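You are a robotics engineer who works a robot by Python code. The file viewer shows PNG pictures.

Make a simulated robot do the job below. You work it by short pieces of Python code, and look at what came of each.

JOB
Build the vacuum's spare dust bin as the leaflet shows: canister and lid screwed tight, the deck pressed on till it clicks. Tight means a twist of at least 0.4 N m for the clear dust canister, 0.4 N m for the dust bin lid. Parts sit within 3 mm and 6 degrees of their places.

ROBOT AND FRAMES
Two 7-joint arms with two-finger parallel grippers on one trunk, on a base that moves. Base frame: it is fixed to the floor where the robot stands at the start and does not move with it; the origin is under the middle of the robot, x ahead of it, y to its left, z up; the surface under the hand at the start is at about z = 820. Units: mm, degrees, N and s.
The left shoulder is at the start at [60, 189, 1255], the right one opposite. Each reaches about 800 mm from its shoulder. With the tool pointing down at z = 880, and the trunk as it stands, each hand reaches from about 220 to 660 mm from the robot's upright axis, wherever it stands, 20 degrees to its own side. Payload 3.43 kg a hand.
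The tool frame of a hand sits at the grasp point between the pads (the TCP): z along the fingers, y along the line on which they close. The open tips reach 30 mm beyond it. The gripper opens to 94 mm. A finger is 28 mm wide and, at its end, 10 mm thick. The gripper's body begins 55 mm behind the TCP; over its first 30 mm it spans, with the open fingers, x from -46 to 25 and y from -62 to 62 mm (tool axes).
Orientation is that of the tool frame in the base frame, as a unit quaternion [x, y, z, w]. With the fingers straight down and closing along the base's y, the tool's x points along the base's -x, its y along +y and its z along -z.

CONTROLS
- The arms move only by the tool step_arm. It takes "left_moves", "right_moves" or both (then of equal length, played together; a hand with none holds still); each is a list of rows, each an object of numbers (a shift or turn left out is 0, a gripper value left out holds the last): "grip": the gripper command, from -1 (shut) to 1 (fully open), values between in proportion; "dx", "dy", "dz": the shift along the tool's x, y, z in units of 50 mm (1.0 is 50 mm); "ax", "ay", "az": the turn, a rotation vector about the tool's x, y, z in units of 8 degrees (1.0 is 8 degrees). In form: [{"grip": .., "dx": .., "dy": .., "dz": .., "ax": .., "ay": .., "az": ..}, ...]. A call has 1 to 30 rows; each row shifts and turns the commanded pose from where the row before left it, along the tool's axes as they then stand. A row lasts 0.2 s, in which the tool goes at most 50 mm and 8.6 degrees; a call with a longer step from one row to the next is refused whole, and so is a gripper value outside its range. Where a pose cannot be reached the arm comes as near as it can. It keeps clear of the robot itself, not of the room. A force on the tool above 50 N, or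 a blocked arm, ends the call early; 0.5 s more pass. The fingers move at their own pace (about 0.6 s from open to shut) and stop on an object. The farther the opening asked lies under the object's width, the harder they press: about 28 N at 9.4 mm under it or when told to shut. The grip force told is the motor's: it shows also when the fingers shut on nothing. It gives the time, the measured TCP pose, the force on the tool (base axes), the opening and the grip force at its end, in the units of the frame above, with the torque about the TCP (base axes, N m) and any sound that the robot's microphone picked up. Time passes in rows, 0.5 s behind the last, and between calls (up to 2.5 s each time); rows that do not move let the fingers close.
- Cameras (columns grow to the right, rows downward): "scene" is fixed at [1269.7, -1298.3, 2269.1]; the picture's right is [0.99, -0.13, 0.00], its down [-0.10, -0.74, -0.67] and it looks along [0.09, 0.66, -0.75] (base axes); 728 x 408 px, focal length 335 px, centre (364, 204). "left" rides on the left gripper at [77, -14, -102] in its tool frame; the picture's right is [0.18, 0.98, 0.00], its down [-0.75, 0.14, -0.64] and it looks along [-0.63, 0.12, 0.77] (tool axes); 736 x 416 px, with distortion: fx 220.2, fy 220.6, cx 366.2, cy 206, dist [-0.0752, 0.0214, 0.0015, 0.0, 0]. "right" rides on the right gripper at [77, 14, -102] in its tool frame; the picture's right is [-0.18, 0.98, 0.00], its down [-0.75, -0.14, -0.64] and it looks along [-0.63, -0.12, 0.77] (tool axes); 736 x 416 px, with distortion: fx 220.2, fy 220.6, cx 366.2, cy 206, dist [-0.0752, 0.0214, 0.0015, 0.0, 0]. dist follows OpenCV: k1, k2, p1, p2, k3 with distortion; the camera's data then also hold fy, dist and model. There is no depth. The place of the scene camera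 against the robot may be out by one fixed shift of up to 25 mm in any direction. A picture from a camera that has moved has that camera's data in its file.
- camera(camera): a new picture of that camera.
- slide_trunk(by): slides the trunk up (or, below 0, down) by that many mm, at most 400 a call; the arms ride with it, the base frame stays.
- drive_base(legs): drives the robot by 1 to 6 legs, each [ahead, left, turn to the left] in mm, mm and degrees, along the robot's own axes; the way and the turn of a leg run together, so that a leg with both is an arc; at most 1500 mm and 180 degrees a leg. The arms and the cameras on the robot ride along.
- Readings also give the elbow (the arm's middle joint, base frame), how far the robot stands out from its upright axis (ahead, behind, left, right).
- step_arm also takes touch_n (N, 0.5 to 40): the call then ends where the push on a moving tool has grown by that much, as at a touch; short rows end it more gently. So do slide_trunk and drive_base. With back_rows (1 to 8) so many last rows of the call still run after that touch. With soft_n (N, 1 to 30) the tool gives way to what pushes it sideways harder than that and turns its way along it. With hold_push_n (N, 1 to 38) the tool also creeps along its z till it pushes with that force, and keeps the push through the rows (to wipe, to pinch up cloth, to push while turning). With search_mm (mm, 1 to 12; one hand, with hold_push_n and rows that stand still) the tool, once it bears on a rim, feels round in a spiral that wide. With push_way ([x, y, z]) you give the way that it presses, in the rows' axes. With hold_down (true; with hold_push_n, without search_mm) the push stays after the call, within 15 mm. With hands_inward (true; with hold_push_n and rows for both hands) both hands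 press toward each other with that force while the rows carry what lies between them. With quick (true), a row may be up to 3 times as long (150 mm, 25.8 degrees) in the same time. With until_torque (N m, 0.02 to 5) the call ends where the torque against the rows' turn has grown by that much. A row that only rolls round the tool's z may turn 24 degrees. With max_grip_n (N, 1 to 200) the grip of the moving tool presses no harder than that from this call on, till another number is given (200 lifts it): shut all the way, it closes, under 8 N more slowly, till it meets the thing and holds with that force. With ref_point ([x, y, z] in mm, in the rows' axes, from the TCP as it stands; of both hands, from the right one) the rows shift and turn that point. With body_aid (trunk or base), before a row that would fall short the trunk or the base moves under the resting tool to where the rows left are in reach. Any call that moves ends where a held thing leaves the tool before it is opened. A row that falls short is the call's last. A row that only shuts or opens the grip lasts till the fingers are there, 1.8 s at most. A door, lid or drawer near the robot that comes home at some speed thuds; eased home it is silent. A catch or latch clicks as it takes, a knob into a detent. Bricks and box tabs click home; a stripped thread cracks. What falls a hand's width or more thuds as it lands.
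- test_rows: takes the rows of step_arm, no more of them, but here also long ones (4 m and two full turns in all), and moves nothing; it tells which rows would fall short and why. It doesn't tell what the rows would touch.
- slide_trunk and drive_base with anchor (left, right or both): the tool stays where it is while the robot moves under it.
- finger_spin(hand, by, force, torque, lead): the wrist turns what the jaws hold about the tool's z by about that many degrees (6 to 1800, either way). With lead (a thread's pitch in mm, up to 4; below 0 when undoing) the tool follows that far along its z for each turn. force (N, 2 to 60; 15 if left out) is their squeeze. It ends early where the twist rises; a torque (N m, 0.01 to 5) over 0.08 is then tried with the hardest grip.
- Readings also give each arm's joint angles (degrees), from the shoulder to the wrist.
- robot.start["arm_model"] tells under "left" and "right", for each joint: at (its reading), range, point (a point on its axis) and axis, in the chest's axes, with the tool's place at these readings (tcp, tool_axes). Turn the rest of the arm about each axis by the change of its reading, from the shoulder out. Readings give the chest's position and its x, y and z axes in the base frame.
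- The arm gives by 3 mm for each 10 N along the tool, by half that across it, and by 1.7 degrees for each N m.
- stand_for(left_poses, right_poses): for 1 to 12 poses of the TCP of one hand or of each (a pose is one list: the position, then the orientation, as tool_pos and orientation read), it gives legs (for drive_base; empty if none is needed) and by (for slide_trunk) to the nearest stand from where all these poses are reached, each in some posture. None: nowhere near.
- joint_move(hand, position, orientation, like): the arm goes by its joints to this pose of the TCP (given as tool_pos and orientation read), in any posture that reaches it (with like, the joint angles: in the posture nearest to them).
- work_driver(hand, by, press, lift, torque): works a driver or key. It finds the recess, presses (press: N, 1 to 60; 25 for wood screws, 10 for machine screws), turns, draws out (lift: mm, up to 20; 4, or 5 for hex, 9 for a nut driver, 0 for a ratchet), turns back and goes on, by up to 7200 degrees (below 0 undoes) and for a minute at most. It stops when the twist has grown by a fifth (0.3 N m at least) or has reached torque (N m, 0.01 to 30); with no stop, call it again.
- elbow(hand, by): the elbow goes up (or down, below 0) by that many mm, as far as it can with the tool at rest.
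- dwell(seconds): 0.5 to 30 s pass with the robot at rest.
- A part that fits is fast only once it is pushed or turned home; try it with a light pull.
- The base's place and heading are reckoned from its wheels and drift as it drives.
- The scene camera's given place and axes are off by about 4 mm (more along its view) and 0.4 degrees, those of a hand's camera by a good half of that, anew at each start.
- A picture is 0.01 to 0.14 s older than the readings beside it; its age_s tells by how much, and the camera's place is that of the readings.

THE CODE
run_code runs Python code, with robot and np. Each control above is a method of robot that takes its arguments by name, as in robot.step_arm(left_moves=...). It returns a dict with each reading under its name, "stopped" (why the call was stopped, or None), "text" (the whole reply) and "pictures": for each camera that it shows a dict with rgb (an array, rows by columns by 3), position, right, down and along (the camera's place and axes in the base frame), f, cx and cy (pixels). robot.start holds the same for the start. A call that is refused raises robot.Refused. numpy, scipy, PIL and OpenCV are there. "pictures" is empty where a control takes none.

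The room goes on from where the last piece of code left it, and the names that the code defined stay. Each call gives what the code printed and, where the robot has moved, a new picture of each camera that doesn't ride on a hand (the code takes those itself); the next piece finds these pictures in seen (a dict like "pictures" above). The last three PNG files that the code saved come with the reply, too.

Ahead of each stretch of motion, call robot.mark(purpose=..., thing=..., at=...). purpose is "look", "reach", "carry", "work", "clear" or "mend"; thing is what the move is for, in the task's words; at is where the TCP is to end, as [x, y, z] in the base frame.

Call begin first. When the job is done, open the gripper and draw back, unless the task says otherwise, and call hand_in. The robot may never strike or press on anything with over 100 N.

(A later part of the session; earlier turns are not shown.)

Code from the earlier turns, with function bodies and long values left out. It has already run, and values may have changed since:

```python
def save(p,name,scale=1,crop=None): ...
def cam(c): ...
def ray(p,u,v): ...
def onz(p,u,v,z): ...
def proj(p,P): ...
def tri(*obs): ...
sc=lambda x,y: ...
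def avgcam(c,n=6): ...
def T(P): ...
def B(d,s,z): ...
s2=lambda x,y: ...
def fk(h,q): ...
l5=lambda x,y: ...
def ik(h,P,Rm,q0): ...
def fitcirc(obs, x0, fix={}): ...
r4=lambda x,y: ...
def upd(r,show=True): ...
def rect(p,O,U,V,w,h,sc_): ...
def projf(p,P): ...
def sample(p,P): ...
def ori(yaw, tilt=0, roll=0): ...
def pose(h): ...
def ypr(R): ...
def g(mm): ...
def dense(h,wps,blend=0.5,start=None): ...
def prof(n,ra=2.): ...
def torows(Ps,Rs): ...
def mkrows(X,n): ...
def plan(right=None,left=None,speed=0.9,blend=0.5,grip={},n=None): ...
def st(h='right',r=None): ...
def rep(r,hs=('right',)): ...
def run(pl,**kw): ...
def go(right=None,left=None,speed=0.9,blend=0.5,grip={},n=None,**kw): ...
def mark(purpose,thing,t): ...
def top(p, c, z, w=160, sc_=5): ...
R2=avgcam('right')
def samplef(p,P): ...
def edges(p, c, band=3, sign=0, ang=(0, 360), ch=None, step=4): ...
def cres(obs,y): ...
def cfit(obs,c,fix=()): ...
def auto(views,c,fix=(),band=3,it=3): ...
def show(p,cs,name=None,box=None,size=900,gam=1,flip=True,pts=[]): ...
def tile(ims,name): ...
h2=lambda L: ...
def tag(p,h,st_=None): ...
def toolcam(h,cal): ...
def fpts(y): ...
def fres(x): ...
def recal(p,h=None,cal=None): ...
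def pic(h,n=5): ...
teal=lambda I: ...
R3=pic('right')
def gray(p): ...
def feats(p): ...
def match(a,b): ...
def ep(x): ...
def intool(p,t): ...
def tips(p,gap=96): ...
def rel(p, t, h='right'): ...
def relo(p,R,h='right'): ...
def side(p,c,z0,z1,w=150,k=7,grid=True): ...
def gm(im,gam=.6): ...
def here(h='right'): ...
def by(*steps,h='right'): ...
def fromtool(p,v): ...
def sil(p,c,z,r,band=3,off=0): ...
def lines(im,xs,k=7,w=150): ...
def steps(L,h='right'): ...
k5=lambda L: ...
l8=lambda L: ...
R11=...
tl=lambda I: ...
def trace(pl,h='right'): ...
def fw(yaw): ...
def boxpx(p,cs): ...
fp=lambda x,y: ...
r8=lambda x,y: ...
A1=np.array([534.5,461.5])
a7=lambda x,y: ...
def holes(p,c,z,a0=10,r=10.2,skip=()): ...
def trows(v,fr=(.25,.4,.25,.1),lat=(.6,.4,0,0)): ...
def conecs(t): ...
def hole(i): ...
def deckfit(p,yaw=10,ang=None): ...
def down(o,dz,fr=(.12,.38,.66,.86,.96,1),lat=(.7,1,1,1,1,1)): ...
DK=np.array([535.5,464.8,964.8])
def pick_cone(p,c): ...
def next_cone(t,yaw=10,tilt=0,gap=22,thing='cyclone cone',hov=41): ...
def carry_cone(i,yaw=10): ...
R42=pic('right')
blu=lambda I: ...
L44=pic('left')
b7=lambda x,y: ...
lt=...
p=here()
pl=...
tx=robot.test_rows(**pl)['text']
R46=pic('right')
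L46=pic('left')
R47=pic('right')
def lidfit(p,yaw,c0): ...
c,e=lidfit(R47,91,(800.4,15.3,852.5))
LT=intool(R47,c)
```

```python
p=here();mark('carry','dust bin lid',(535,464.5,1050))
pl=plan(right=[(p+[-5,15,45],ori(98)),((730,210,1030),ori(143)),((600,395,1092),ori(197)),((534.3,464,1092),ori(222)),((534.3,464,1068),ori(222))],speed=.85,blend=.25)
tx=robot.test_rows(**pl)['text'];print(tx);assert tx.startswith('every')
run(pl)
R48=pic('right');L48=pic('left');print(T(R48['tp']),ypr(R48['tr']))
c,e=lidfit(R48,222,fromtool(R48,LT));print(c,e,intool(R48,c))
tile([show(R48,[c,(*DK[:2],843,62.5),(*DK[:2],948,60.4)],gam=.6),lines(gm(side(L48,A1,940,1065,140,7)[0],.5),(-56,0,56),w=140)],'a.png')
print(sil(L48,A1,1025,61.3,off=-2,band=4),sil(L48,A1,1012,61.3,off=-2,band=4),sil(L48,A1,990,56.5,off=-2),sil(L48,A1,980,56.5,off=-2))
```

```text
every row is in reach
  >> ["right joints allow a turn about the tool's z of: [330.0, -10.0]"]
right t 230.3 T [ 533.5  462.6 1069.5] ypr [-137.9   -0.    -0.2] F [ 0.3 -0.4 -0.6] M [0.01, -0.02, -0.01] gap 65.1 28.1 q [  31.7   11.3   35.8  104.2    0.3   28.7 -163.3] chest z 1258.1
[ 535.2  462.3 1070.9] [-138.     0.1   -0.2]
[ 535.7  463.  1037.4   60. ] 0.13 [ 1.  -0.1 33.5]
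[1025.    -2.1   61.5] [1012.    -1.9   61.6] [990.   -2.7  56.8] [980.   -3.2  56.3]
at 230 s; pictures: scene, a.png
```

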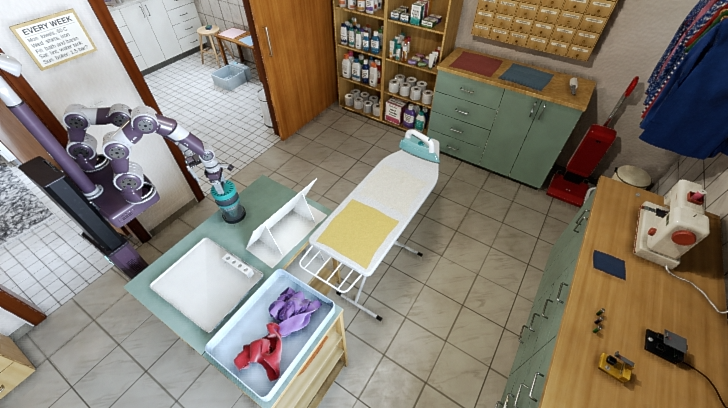

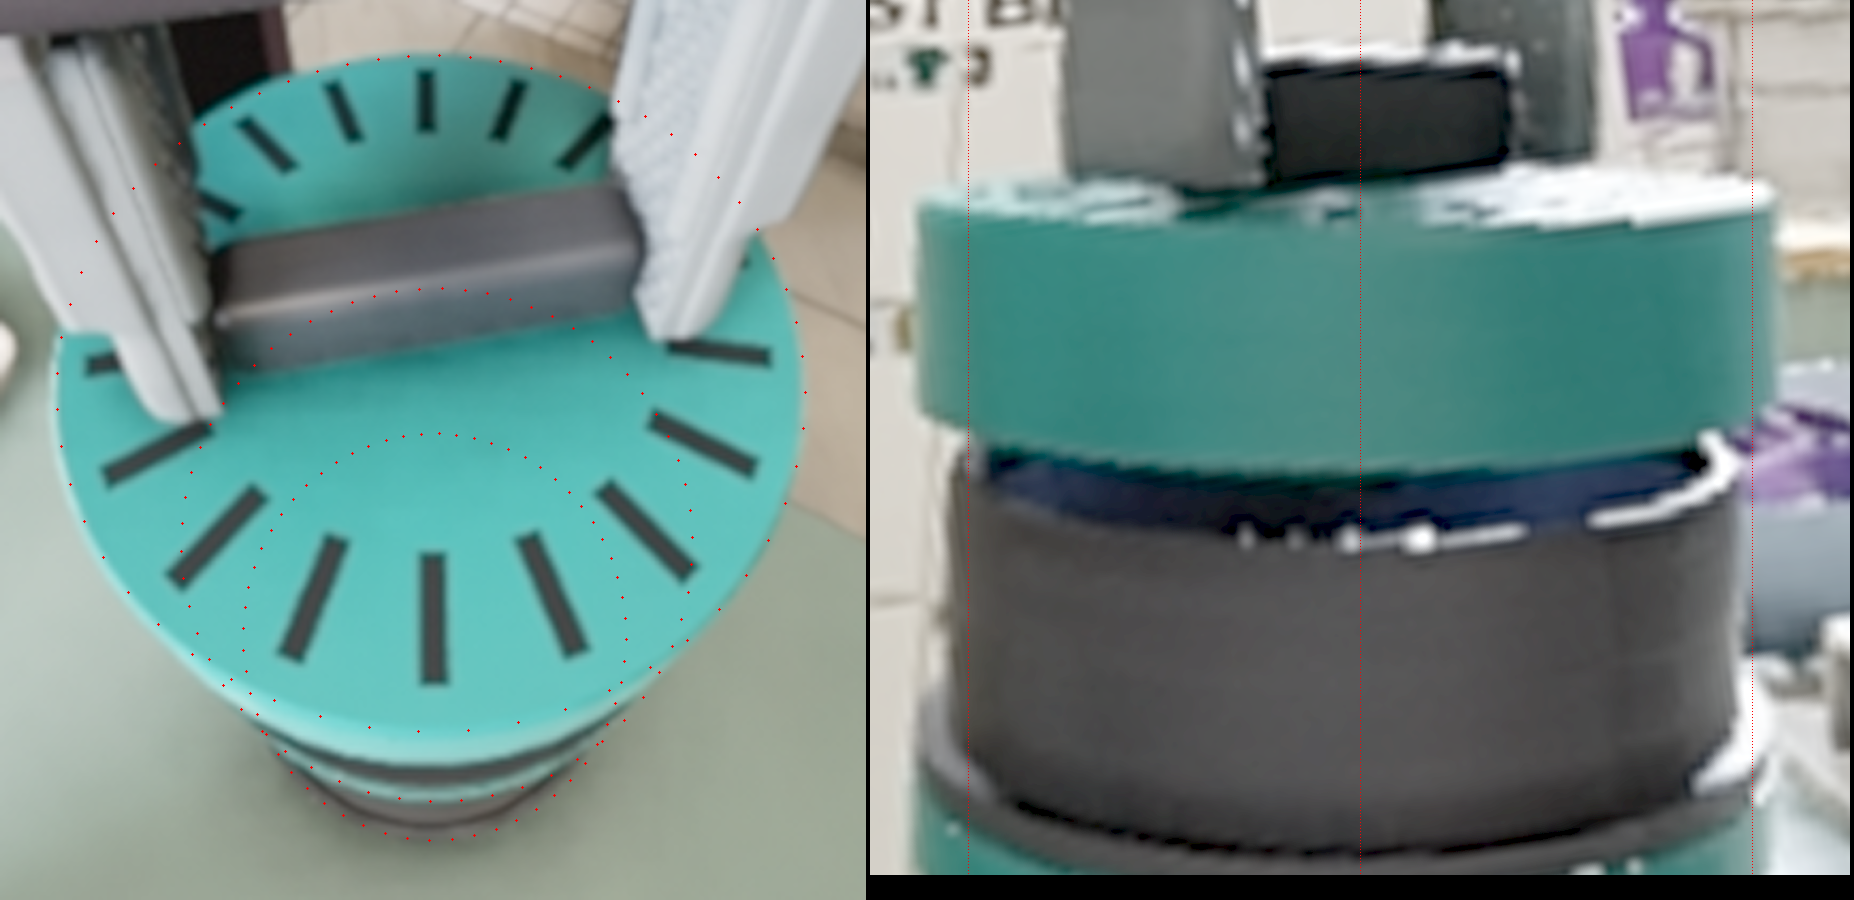

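```python
run({'right_moves':steps([(-.6,1.1,-z) for z in (2,5.5,9,12.5,16,19,22,25,28,31)])},touch_n=5)
R49=pic('right');L49=pic('left');print(T(R49['tp']),ypr(R49['tr']))
c,e=lidfit(R49,222,fromtool(R49,LT));print(c,e,intool(R49,c))
tile([show(R49,[c,(*DK[:2],843,62.5),(*DK[:2],948,60.4)],gam=.6),lines(gm(side(L49,A1,940,1065,140,7)[0],.5),(-56,0,56),w=140)],'a.png')
print(sil(L49,A1,1005,61.3,off=-2,band=4),sil(L49,A1,977,56.5,off=-2))
```

```text
STOPPED stopped in row 6 (right hand): the force on the tool changed by as much as was asked; the commanded pose now lies on the row's line, as far along as the tool got
  >> ["right joints allow a turn about the tool's z of: [330.0, -10.0]", "stopped in row 6 (right hand): the force on the tool changed by as much as was asked; the commanded pose now lies on the row's line, as far along as the tool got"]
right t 232.1 T [ 533.2  463.7 1055.4] ypr [-137.9   -0.    -0.2] F [-1.9  0.6 -0.5] M [-0.02, -0.1, 0.02] gap 65.1 28.1 q [  31.5   13.1   37.   103.5    0.3   26.2 -163.1] chest z 1258.1
[ 533.1  463.3 1055.7] [-138.   -0.   -0.]
[ 533.8  464.1 1022.1   60. ] 0.16 [ 1.1 -0.1 33.7]
[1005.    -3.    61.8] [977.   -2.6  57.6]
at 232 s; pictures: scene, a.png
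```

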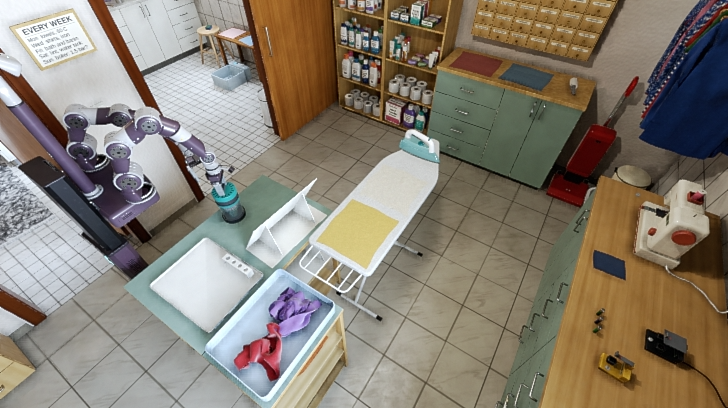

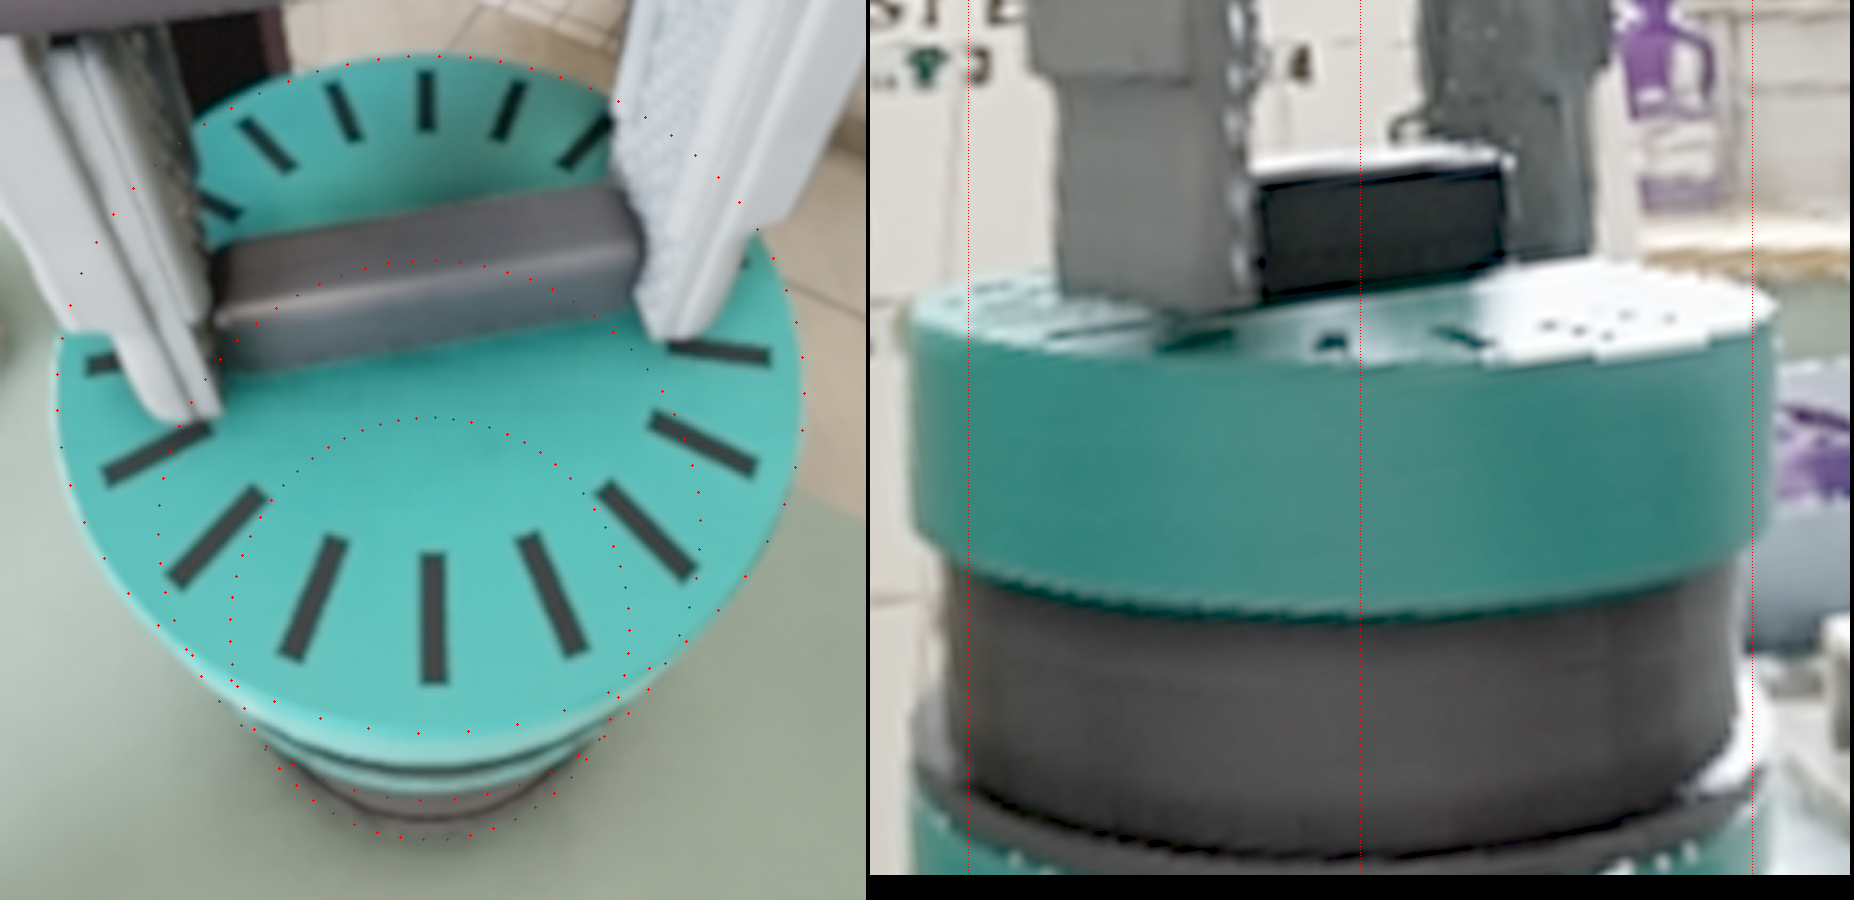

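```python
mark('work','dust bin lid',(534,464,1051))
run({'right_moves':[{'az':1}]+[{'az':2}]*19+[{'az':1.3},{'az':.7}]},hold_push_n=12,until_torque=0.25)
R50=pic('right');L50=pic('left');print(T(R50['tp']),ypr(R50['tr']))
tile([show(R50,[(*fromtool(R50,LT),60),(*DK[:2],843,62.5)],gam=.6),lines(gm(side(L50,A1,940,1065,140,7)[0],.5),(-56,0,56),w=140)],'a.png')
print(sil(L50,A1,1005,61.3,off=-2,band=4),sil(L50,A1,975,56.5,off=-2))
```

```text
>> ["right joints allow a turn about the tool's z of: [0.0, -330.0]"]
right t 237.0 T [ 532.3  461.7 1051.6] ypr [-105.5    0.1   -0. ] F [-2.7 -3.1  9.7] M [0.01, 0.06, 0.07] gap 65.1 27.7 q [ 31.4  14.3  36.6 103.4   0.2  25.8 164.6] chest z 1258.3
[ 532.5  462.8 1052.4] [-105.5    0.3   -0.2]
[1005.    -2.    62.2] [975.   -1.5  58.2]
at 237 s; pictures: scene, a.png
```

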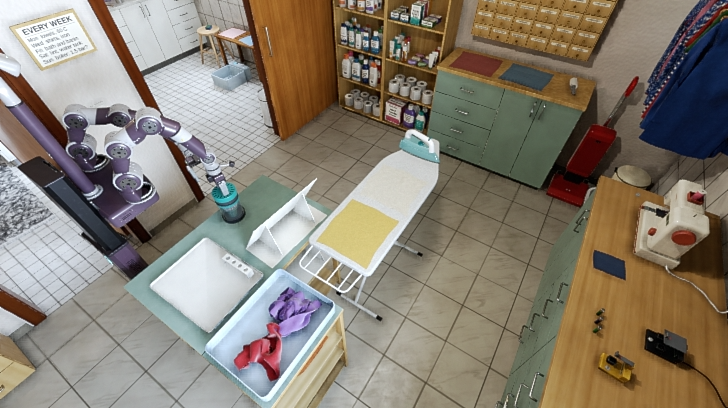

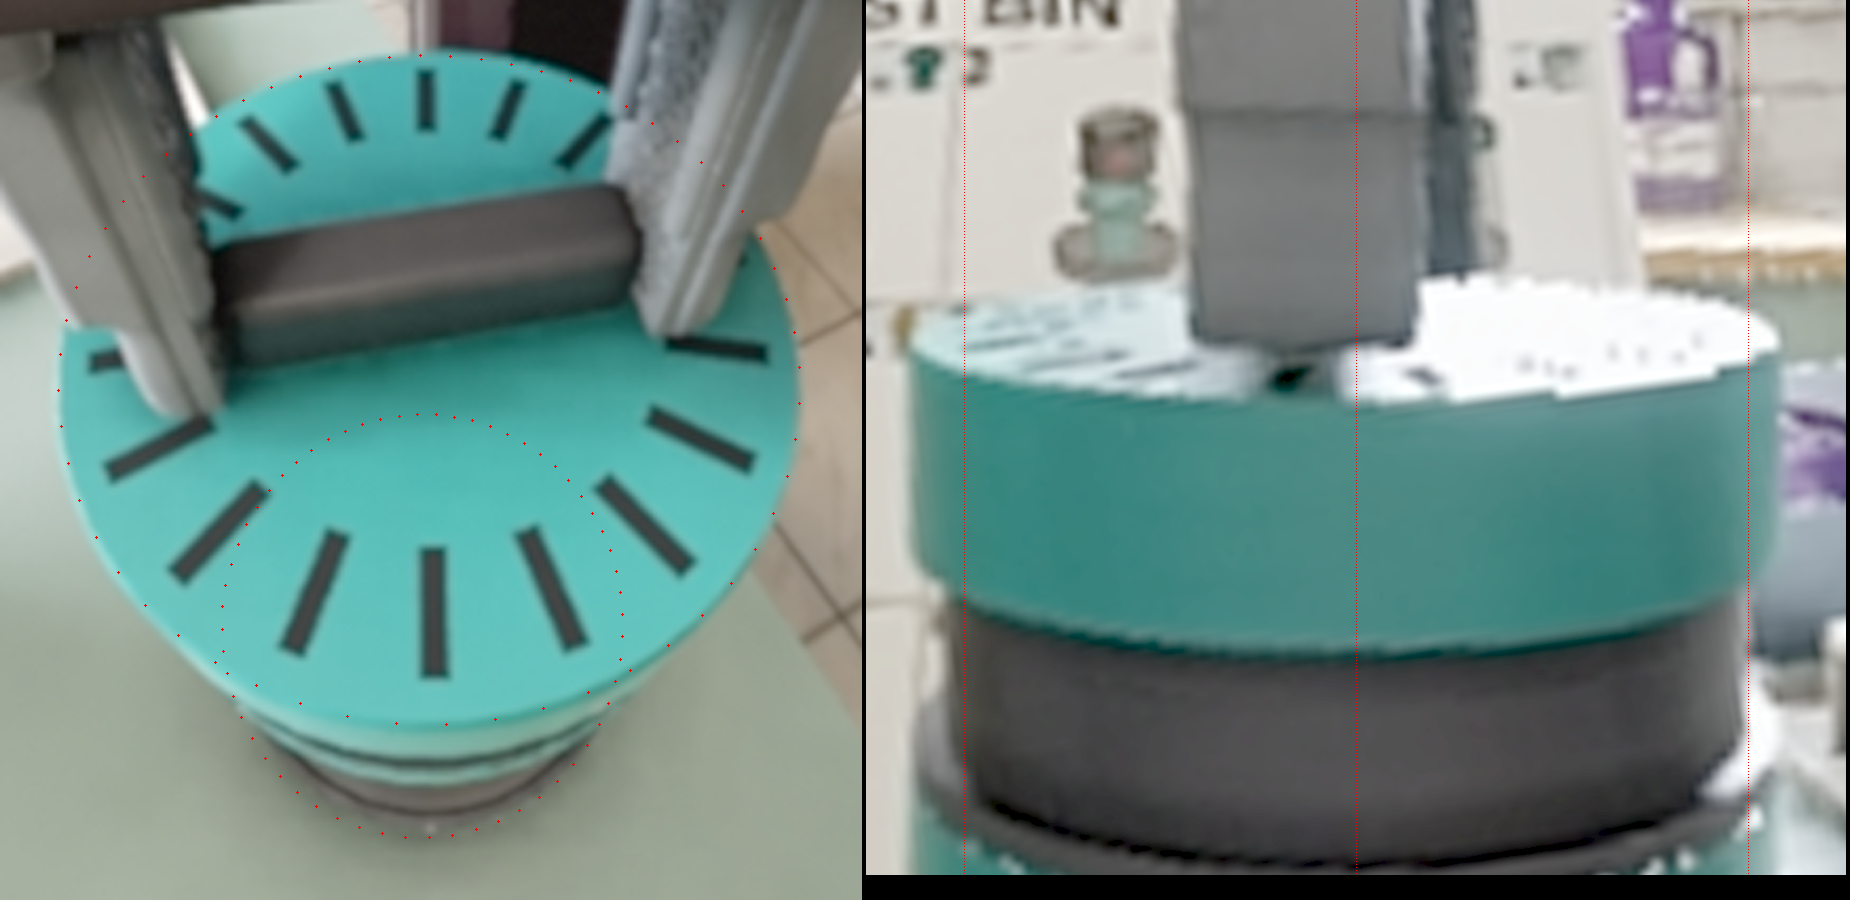

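```python
AX=fromtool(R50,LT);print(AX)
yl=-9
tgt=np.array([AX[0],AX[1]-.5,979.5])-fw(yl)*78
lp=plan(left=[(tgt-fw(yl)*30+[0,0,8],ori(yl,48)),(tgt,ori(yl,48))],blend=.4,n=9)['left_moves']
rr=[{'dz':-.07},{'grip':g(78)}]+[{'az':-a/8} for a in (10,22,24,24,24,24,24,20,8)]+[{},{'grip':-1}]
pl={'right_moves':rr,'left_moves':[{},{}]+lp+[{},{}]}
tx=robot.test_rows(**pl)['text'];print(tx);assert tx.startswith('every')
mark('work','dust bin lid',here())
run(pl)
R51=pic('right');L51=pic('left');print(T(R51['tp']),ypr(R51['tr']),T(L51['tp']),ypr(L51['tr']))
c,e=lidfit(R51,74.5,fromtool(R51,LT));print(c,e,intool(R51,c))
cs=[c,(*c[:2],964.5,60.4),(*c[:2],948,60.4)]
show(L51,cs,'a.png',pts=tips(L51),gam=.6,size=1100);show(R51,cs,'b.png',pts=tips(L51),gam=.6)
```

```text
[ 532.7  463.5 1018.9]
every row is in reach
  >> ['left_mean force: [0.12, -0.13, 0.12]', 'right_mean force: [0.21, -0.39, 0.28]', "left joints allow a turn about the tool's z of: [70.0, -310.0]", "right joints allow a turn about the tool's z of: [180.0, -150.0]"]
right t 241.5 T [ 533.2  462.9 1049.5] ypr [74.1  0.2 -0.3] F [ 1.5 -0.  -0.3] M [0.11, -0.29, -0.02] gap 65.1 27.8 q [ 31.2  14.1  36.7 103.8  -0.5  25.  -14.1] chest z 1256.7
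left t 241.5 T [453.8 473.7 980.6] ypr [-9.  48.1  0.1] F [-1.  -0.1  0.5] M [0.01, -0.02, 0.04] gap 94.0 0.1 q [ -45.    43.3   59.2   38.2   81.8   37.8 -123. ] chest z 1256.7
[ 532.3  463.4 1050.2] [73.9  0.2 -0.2] [455.7 474.  979.7] [-9.  48.1  0.1]
[ 532.1  461.5 1019.6   60. ] 0.1 [ 2.  -0.2 30.6]
at 241 s; pictures: scene, a.png, b.png
```

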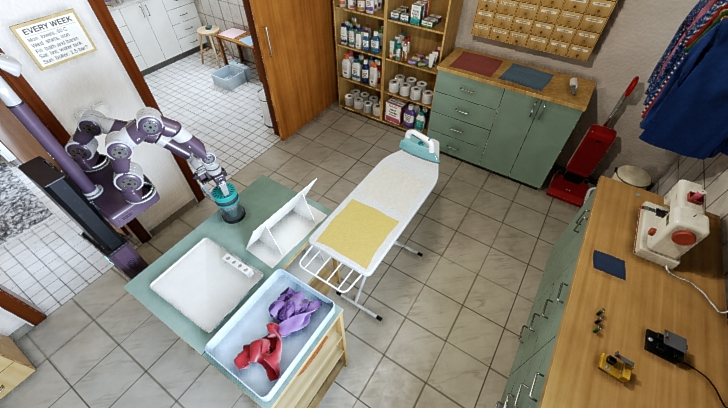

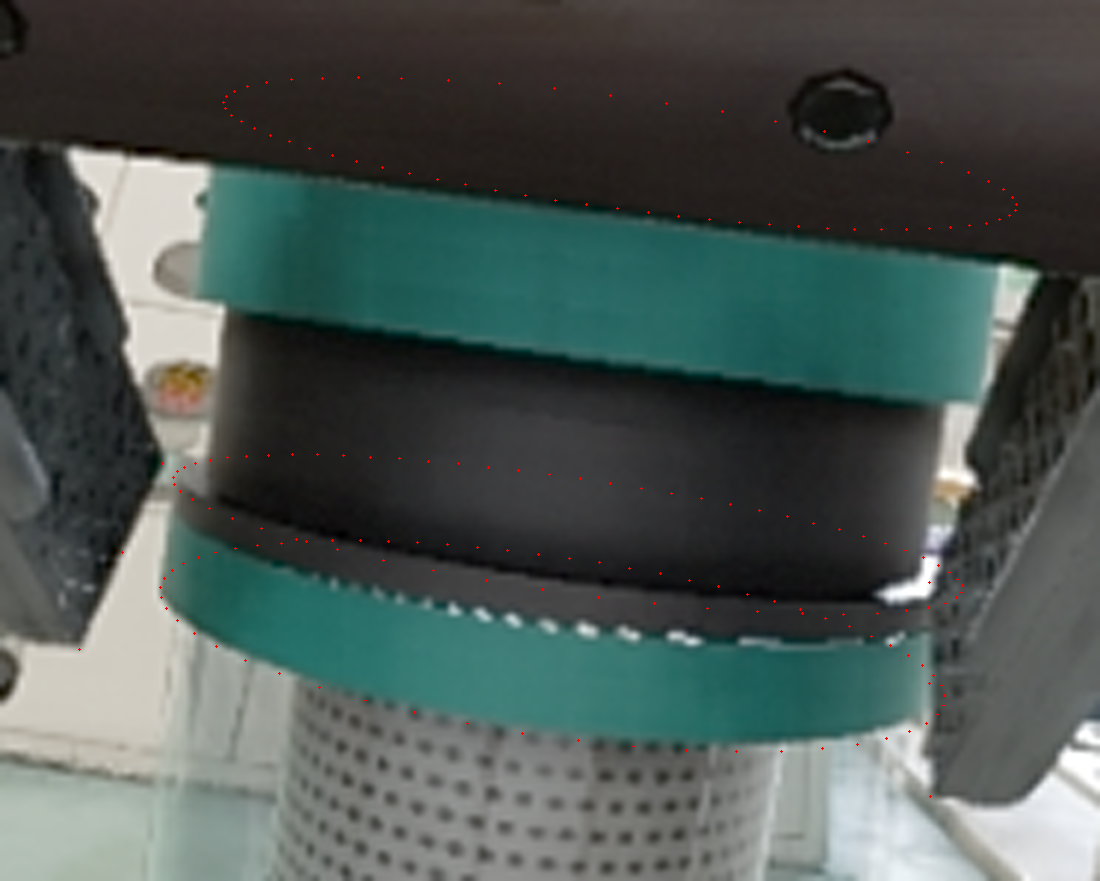

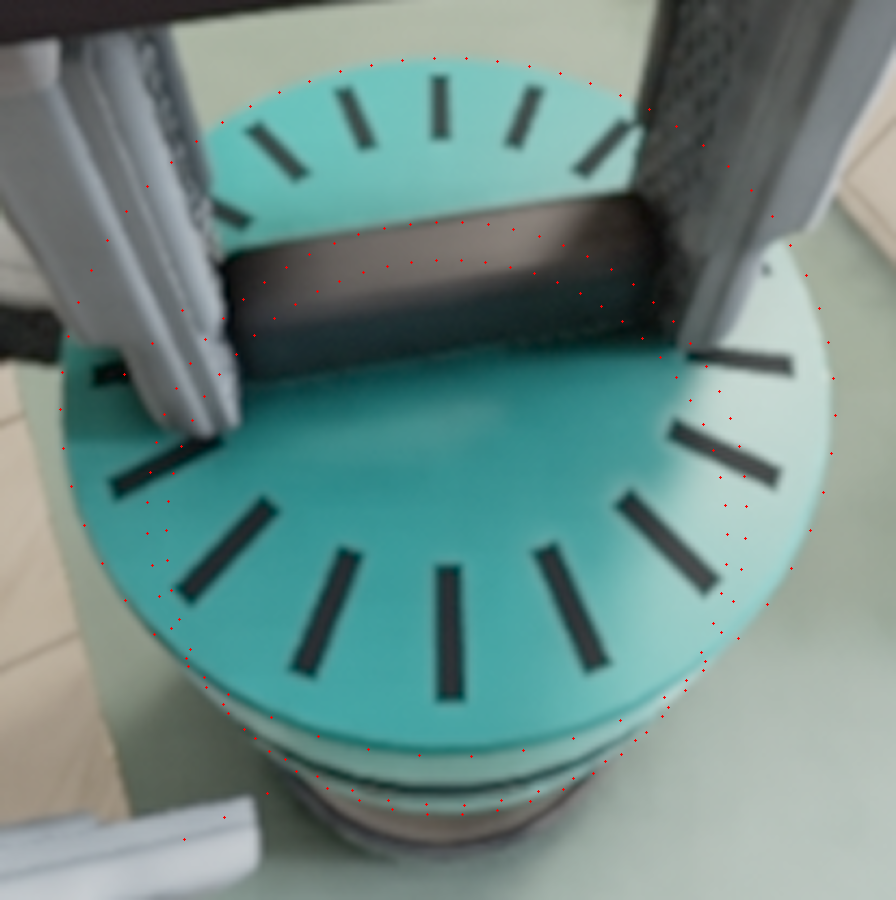

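```python
f_=fw(-9)
mark('work','deck',here('left')+f_*14)
run({'left_moves':steps([f_*x for x in (4,8,10.5,12.5,14,15.5,17,18.5)],'left')},touch_n=2.5)
run({'left_moves':steps([f_*1.5+[0,0,-2.2],f_*3+[0,0,-4.4],f_*4.2+[0,0,-6.2]],'left')});st('right')
L52=pic('left');show(L52,cs,'a.png',pts=tips(L52),gam=.6,size=1000)
```

```text
STOPPED stopped in row 8 (left hand): the force on the tool changed by as much as was asked; the commanded pose now lies on the row's line, as far along as the tool got
  >> ["left joints allow a turn about the tool's z of: [70.0, -310.0]", "stopped in row 8 (left hand): the force on the tool changed by as much as was asked; the commanded pose now lies on the row's line, as far along as the tool got"]
left t 243.5 T [469.9 473.3 979.9] ypr [-9. 48. -0.] F [-0.1  0.2  0. ] M [0.04, 0.01, 0.0] gap 94.0 0.0 q [ -46.4   46.1   56.3   37.    80.6   37.2 -120.2] chest z 1256.7
  >> ["left joints allow a turn about the tool's z of: [70.0, -310.0]"]
left t 244.4 T [470.1 473.4 978.7] ypr [-8.9 48.5 -0.2] F [-7.6  1.  12.8] M [-0.31, -0.25, 0.03] gap 94.1 0.0 q [ -46.4   47.1   55.9   36.2   81.    37.5 -120.2] chest z 1257.9
right t 244.4 T [ 533.3  462.9 1049.4] ypr [74.1  0.3 -0.3] F [ 3.  -2.   0.6] M [0.02, -0.05, -0.03] gap 65.1 28.3 q [ 31.4  14.5  36.6 103.5  -0.5  25.  -14.3] chest z 1257.9
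at 244 s; pictures: scene, a.png
```

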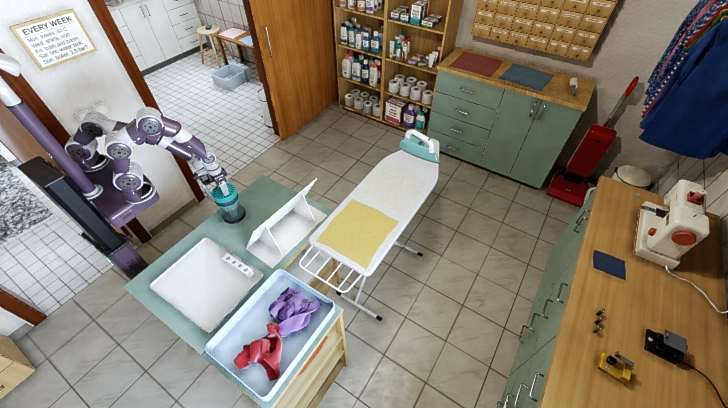

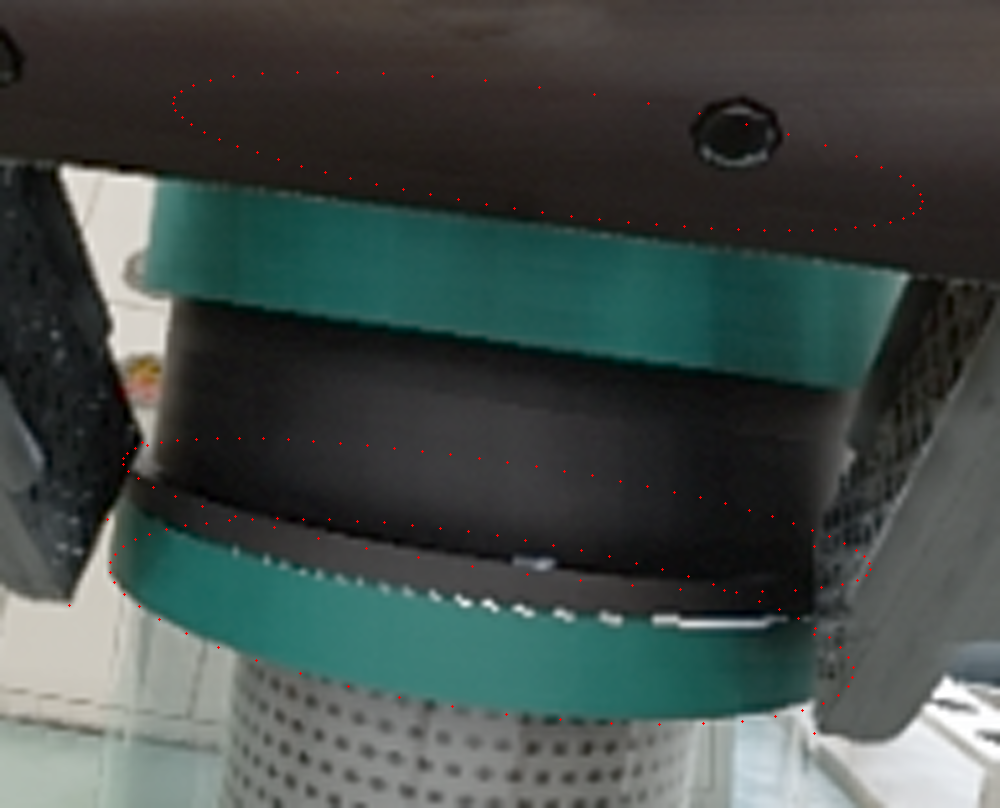

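```python
mark('work','dust bin lid',here())
run({'right_moves':[{'az':.4}]+[{'az':.6}]*4+[{'az':.25}]*25},hold_push_n=8,until_torque=0.65,ref_point=[2,0,0]);st('left')
L53=pic('left');R53=pic('right');print(T(R53['tp']),ypr(R53['tr']))
c,e=lidfit(R53,ypr(R53['tr'])[0],fromtool(R53,[2,0,30.6]));print(c,e,intool(R53,c))
show(L53,cs,'a.png',pts=tips(L53),gam=.6,size=1000);show(R53,[c],'b.png',gam=.6)
```

```text
>> ["right joints allow a turn about the tool's z of: [110.0, -230.0]"]
right t 250.8 T [ 535.2  463.  1047.6] ypr [ 1.7  0.4 -0.1] F [ 4.4 -0.3  8.8] M [-0.27, -0.05, 0.09] gap 65.1 28.0 q [ 31.7  14.7  36.7 103.2  -0.7  25.3  57.8] chest z 1257.8
left t 250.8 T [470.7 473.3 978.4] ypr [-8.8 48.6 -0.5] F [-7.5  2.4 10.5] M [-0.3, -0.15, -0.07] gap 94.0 0.6 q [ -46.5   47.4   55.5   36.1   80.7   37.6 -119.9] chest z 1257.8
[ 535.7  463.2 1049.8] [ 1.8  0.4 -0.2]
[ 534.6  464.1 1019.2   60. ] 0.18 [ 1.2  1.  30.6]
at 251 s; pictures: scene, a.png, b.png
```

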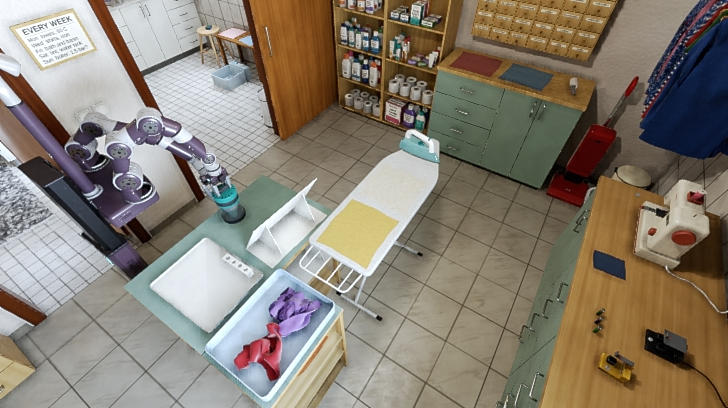

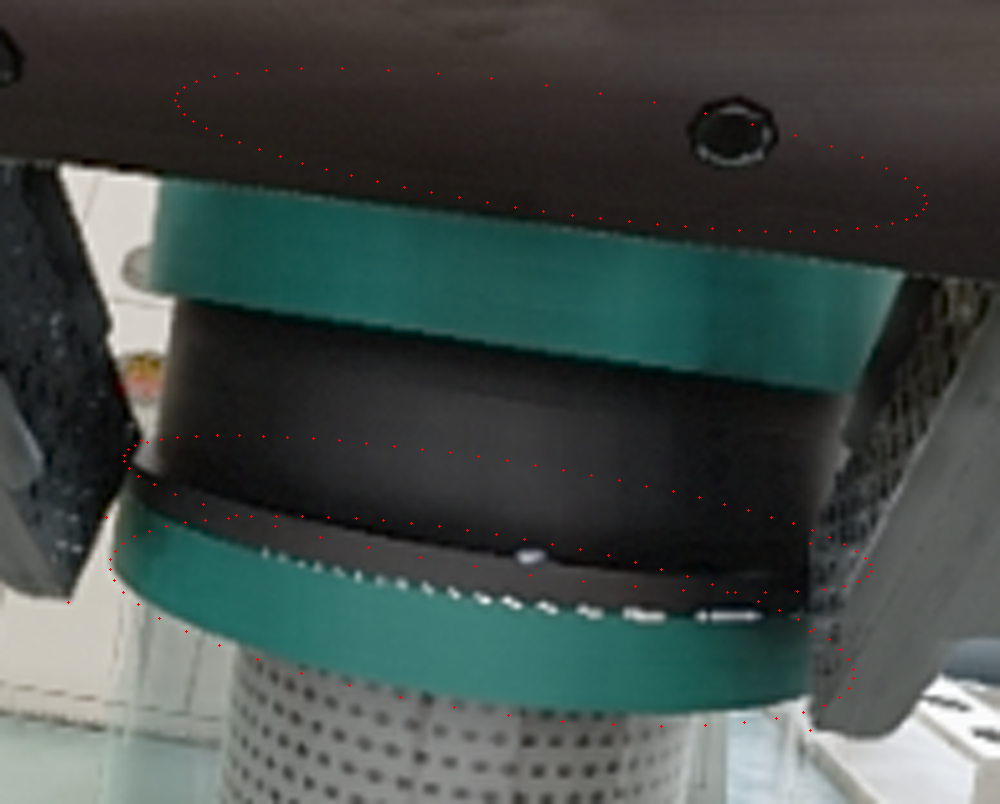

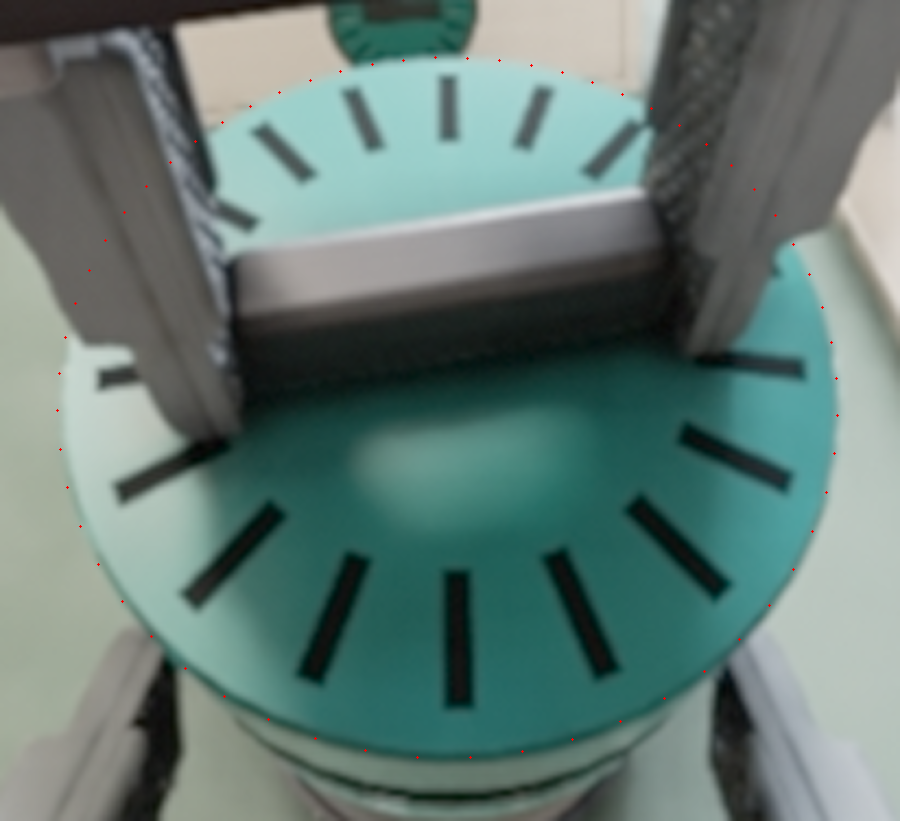

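```python
run({'left_moves':steps([f_*1.2+[0,0,-1.8]],'left')})
run({'right_moves':[{'az':.45}]*30},hold_push_n=8,until_torque=0.58,ref_point=[1.8,0,0]);st('left')
L54=pic('left');R54=pic('right');print(T(R54['tp']),ypr(R54['tr']))
show(L54,cs,'a.png',pts=tips(L54),gam=.6,size=1000);show(R54,[c],'b.png',gam=.6)
```

```text
>> ["left joints allow a turn about the tool's z of: [70.0, -310.0]"]
left t 251.2 T [472.3 474.3 979.2] ypr [-8.7 48.6 -0.7] F [-9.3  3.  14.5] M [-0.37, -0.17, -0.12] gap 94.1 0.5 q [ -46.5   47.7   55.3   35.9   80.7   37.8 -119.8] chest z 1257.5
  >> ["right joints allow a turn about the tool's z of: [0.0, -330.0]"]
right t 257.7 T [ 533.5  459.8 1046.6] ypr [-105.9   -0.     0.3] F [10.1  0.4  9.1] M [-0.18, 0.09, 0.07] gap 65.1 28.1 q [ 31.7  14.5  37.  103.5  -0.6  24.8 165.5] chest z 1256.9
left t 257.7 T [472.7 474.  979.1] ypr [-9.  48.6 -0.7] F [-10.7   2.9  14.8] M [-0.36, -0.19, -0.19] gap 94.1 0.0 q [ -46.4   47.7   55.3   36.    80.6   38.  -119.8] chest z 1256.9
[ 534.5  461.7 1049.1] [-106.1    0.     0.2]
at 258 s; pictures: scene, a.png, b.png
```

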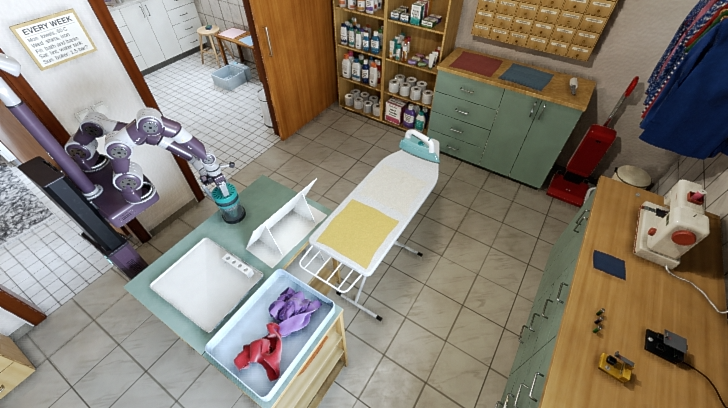

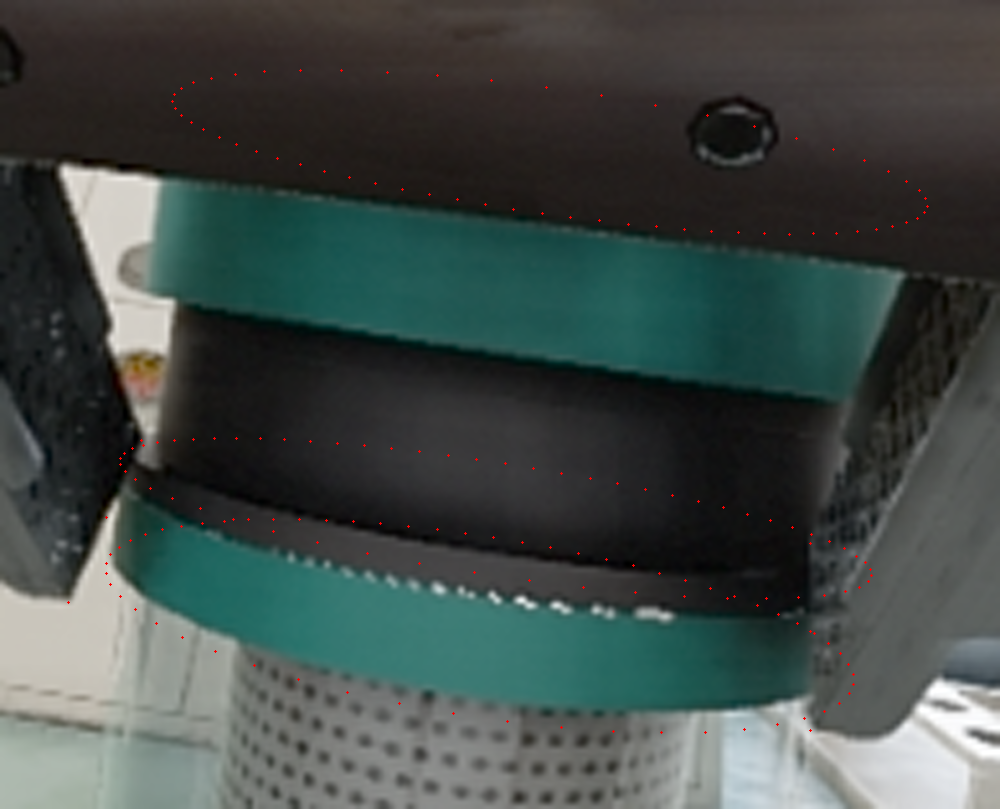

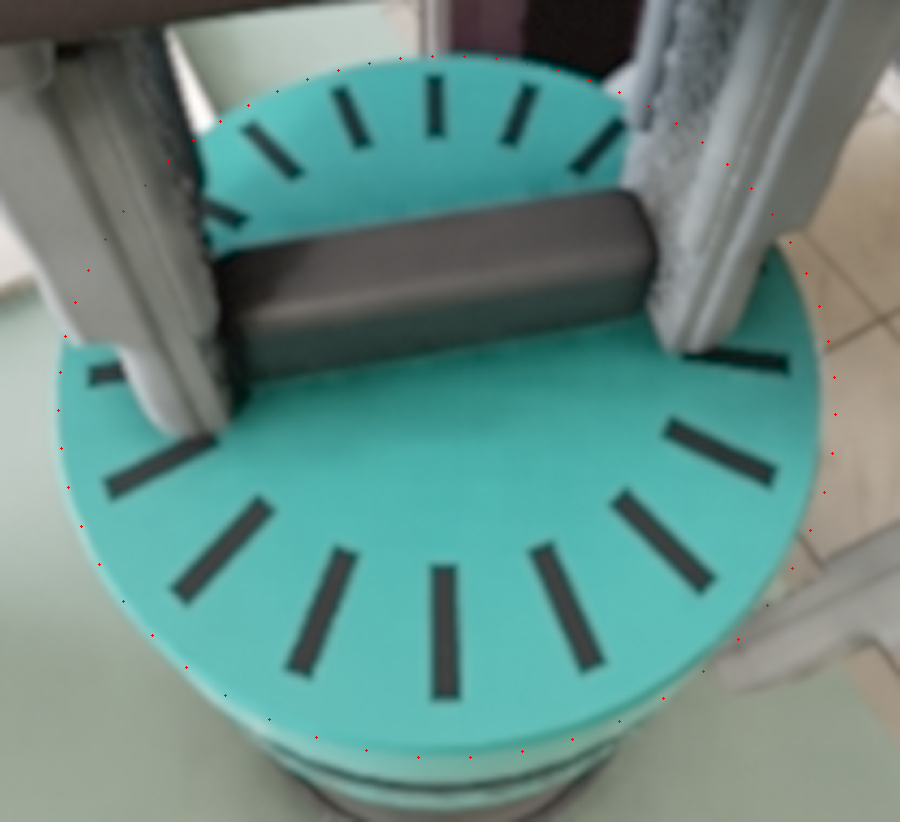

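```python
rr=[{'dz':-.08},{'grip':g(78)},{'dz':-.07,'az':-1}]+[{'az':-a/8} for a in (20,24,24,24,24,24,22,10)]+[{},{'grip':-1},{}]
lr=steps([-f_*1.5+[0,0,.5]],'left');lp=lr+[{}]*(len(rr)-2)+steps([f_*1.8+[0,0,-1]],'left')
run({'right_moves':rr,'left_moves':lp})
L55=pic('left');R55=pic('right');print(T(R55['tp']),ypr(R55['tr']))
c,e=lidfit(R55,ypr(R55['tr'])[0],fromtool(R55,[0,0,32]));print(c,e,intool(R55,c))
show(L55,cs,'a.png',pts=tips(L55),gam=.6,size=1000);show(R55,[c],'b.png',gam=.6)
```

```text
>> ["left joints allow a turn about the tool's z of: [70.0, -310.0]", "right joints allow a turn about the tool's z of: [180.0, -150.0]"]
right t 261.7 T [ 533.7  458.5 1052.4] ypr [73.8  0.4 -0.1] F [12.8 -1.5  0.1] M [0.11, 0.13, 0.0] gap 65.2 27.7 q [ 31.8  13.7  36.1 104.8  -0.2  24.7 -14.9] chest z 1256.9
left t 261.7 T [470.8 474.9 976.6] ypr [-8.8 48.6 -0.5] F [-14.8   2.2  16.9] M [-0.34, -0.22, -0.15] gap 94.1 0.7 q [ -46.4   47.7   55.5   35.8   80.8   37.8 -120. ] chest z 1256.9
[ 533.8  460.4 1054.3] [73.8  0.6 -0.1]
[ 535.   462.4 1019.2   60. ] 0.09 [-1.9 -0.5 35.1]
at 262 s; pictures: scene, a.png, b.png
```

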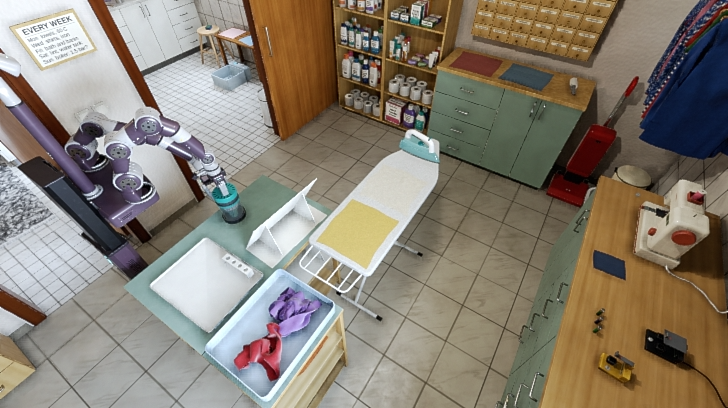

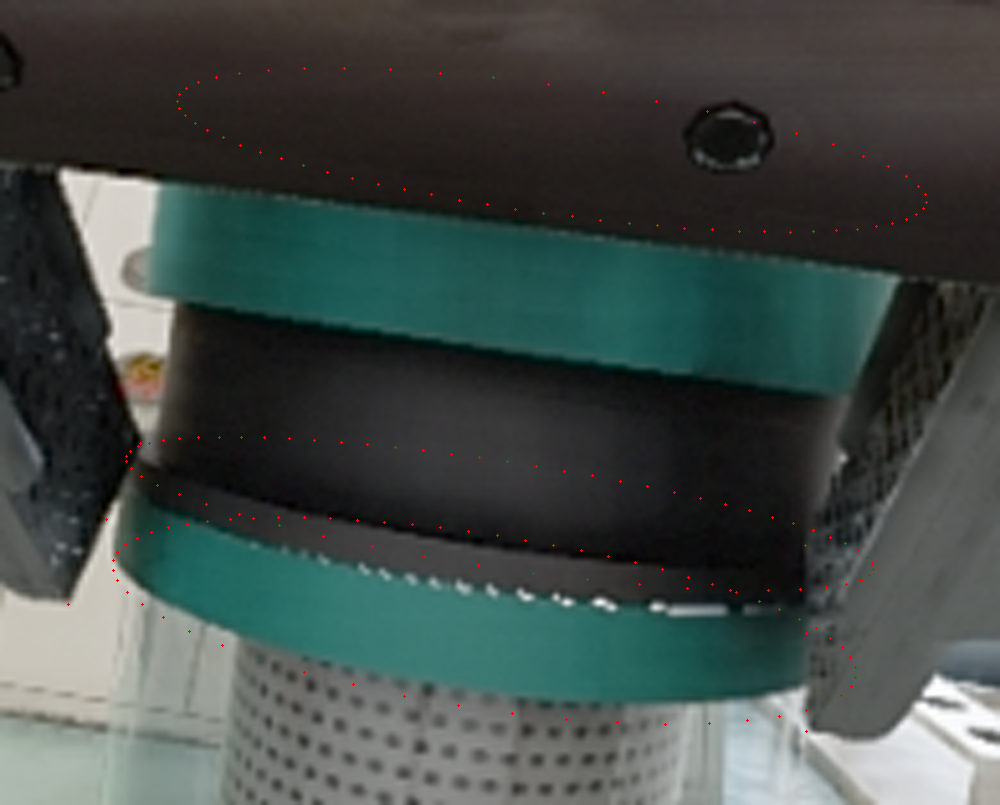

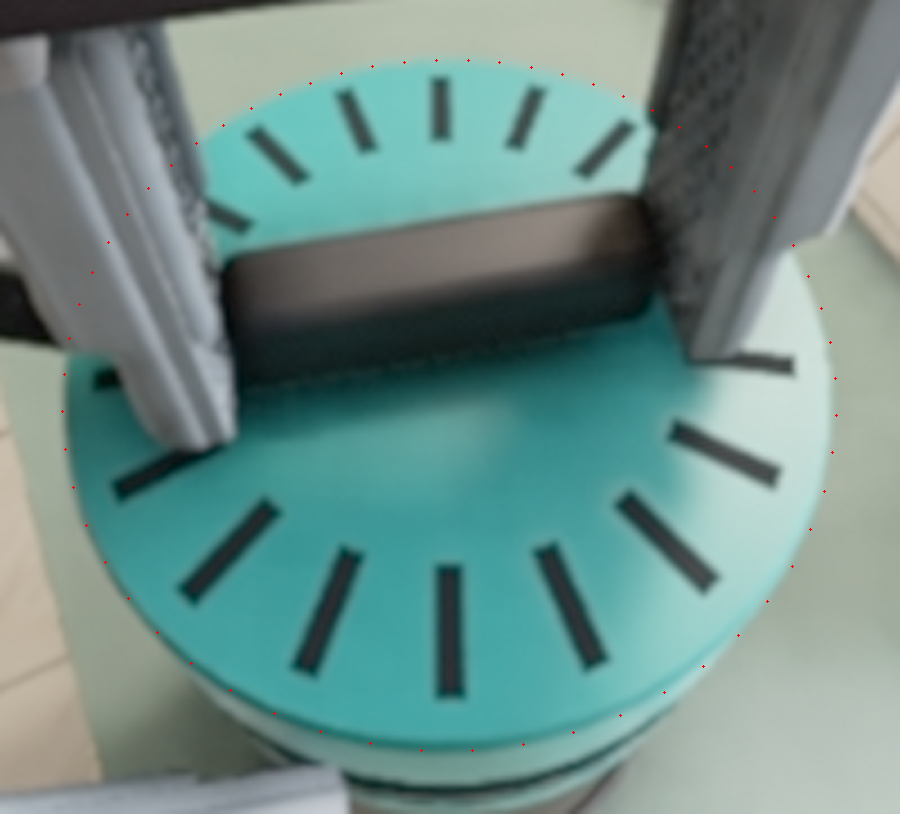

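```python
run({'right_moves':[{'az':.5}]*4+[{'az':.3}]*26},hold_push_n=6,until_torque=0.65,ref_point=[-1.9,0,0]);st('left')
L56=pic('left');R56=pic('right');print(T(R56['tp']),ypr(R56['tr']))
c,e=lidfit(R56,ypr(R56['tr'])[0],fromtool(R56,[-1.9,0,35]));print(c,e,intool(R56,c))
show(L56,cs,'a.png',pts=tips(L56),gam=.6,size=1000);show(R56,[c],'b.png',gam=.6)
```

```text
STOPPED stopped in row 12 (right hand): the torque grew by the amount asked; the commanded pose is now the measured one
  >> ["right joints allow a turn about the tool's z of: [150.0, -190.0]", 'stopped in row 12 (right hand): the torque grew by the amount asked; the commanded pose is now the measured one']
right t 266.2 T [ 534.9  459.6 1051.6] ypr [42.3  0.6  0.1] F [2.7 0.6 0.5] M [0.11, 0.12, 0.08] gap 65.1 28.5 q [ 31.8  13.5  36.2 105.   -0.2  24.6  16.7] chest z 1256.9
left t 266.2 T [473.  475.1 976. ] ypr [-8.7 48.7 -1.3] F [-2.4 -0.3  2.9] M [-0.13, -0.05, -0.08] gap 94.0 0.0 q [ -46.1   48.2   54.8   35.8   80.    38.7 -119.5] chest z 1256.9
[ 534.1  461.6 1052.4] [42.4  0.6  0.2]
[ 536.5  464.3 1016.7   60. ] 0.2 [-3.2  0.3 35.7]
at 266 s; pictures: scene, a.png, b.png
```

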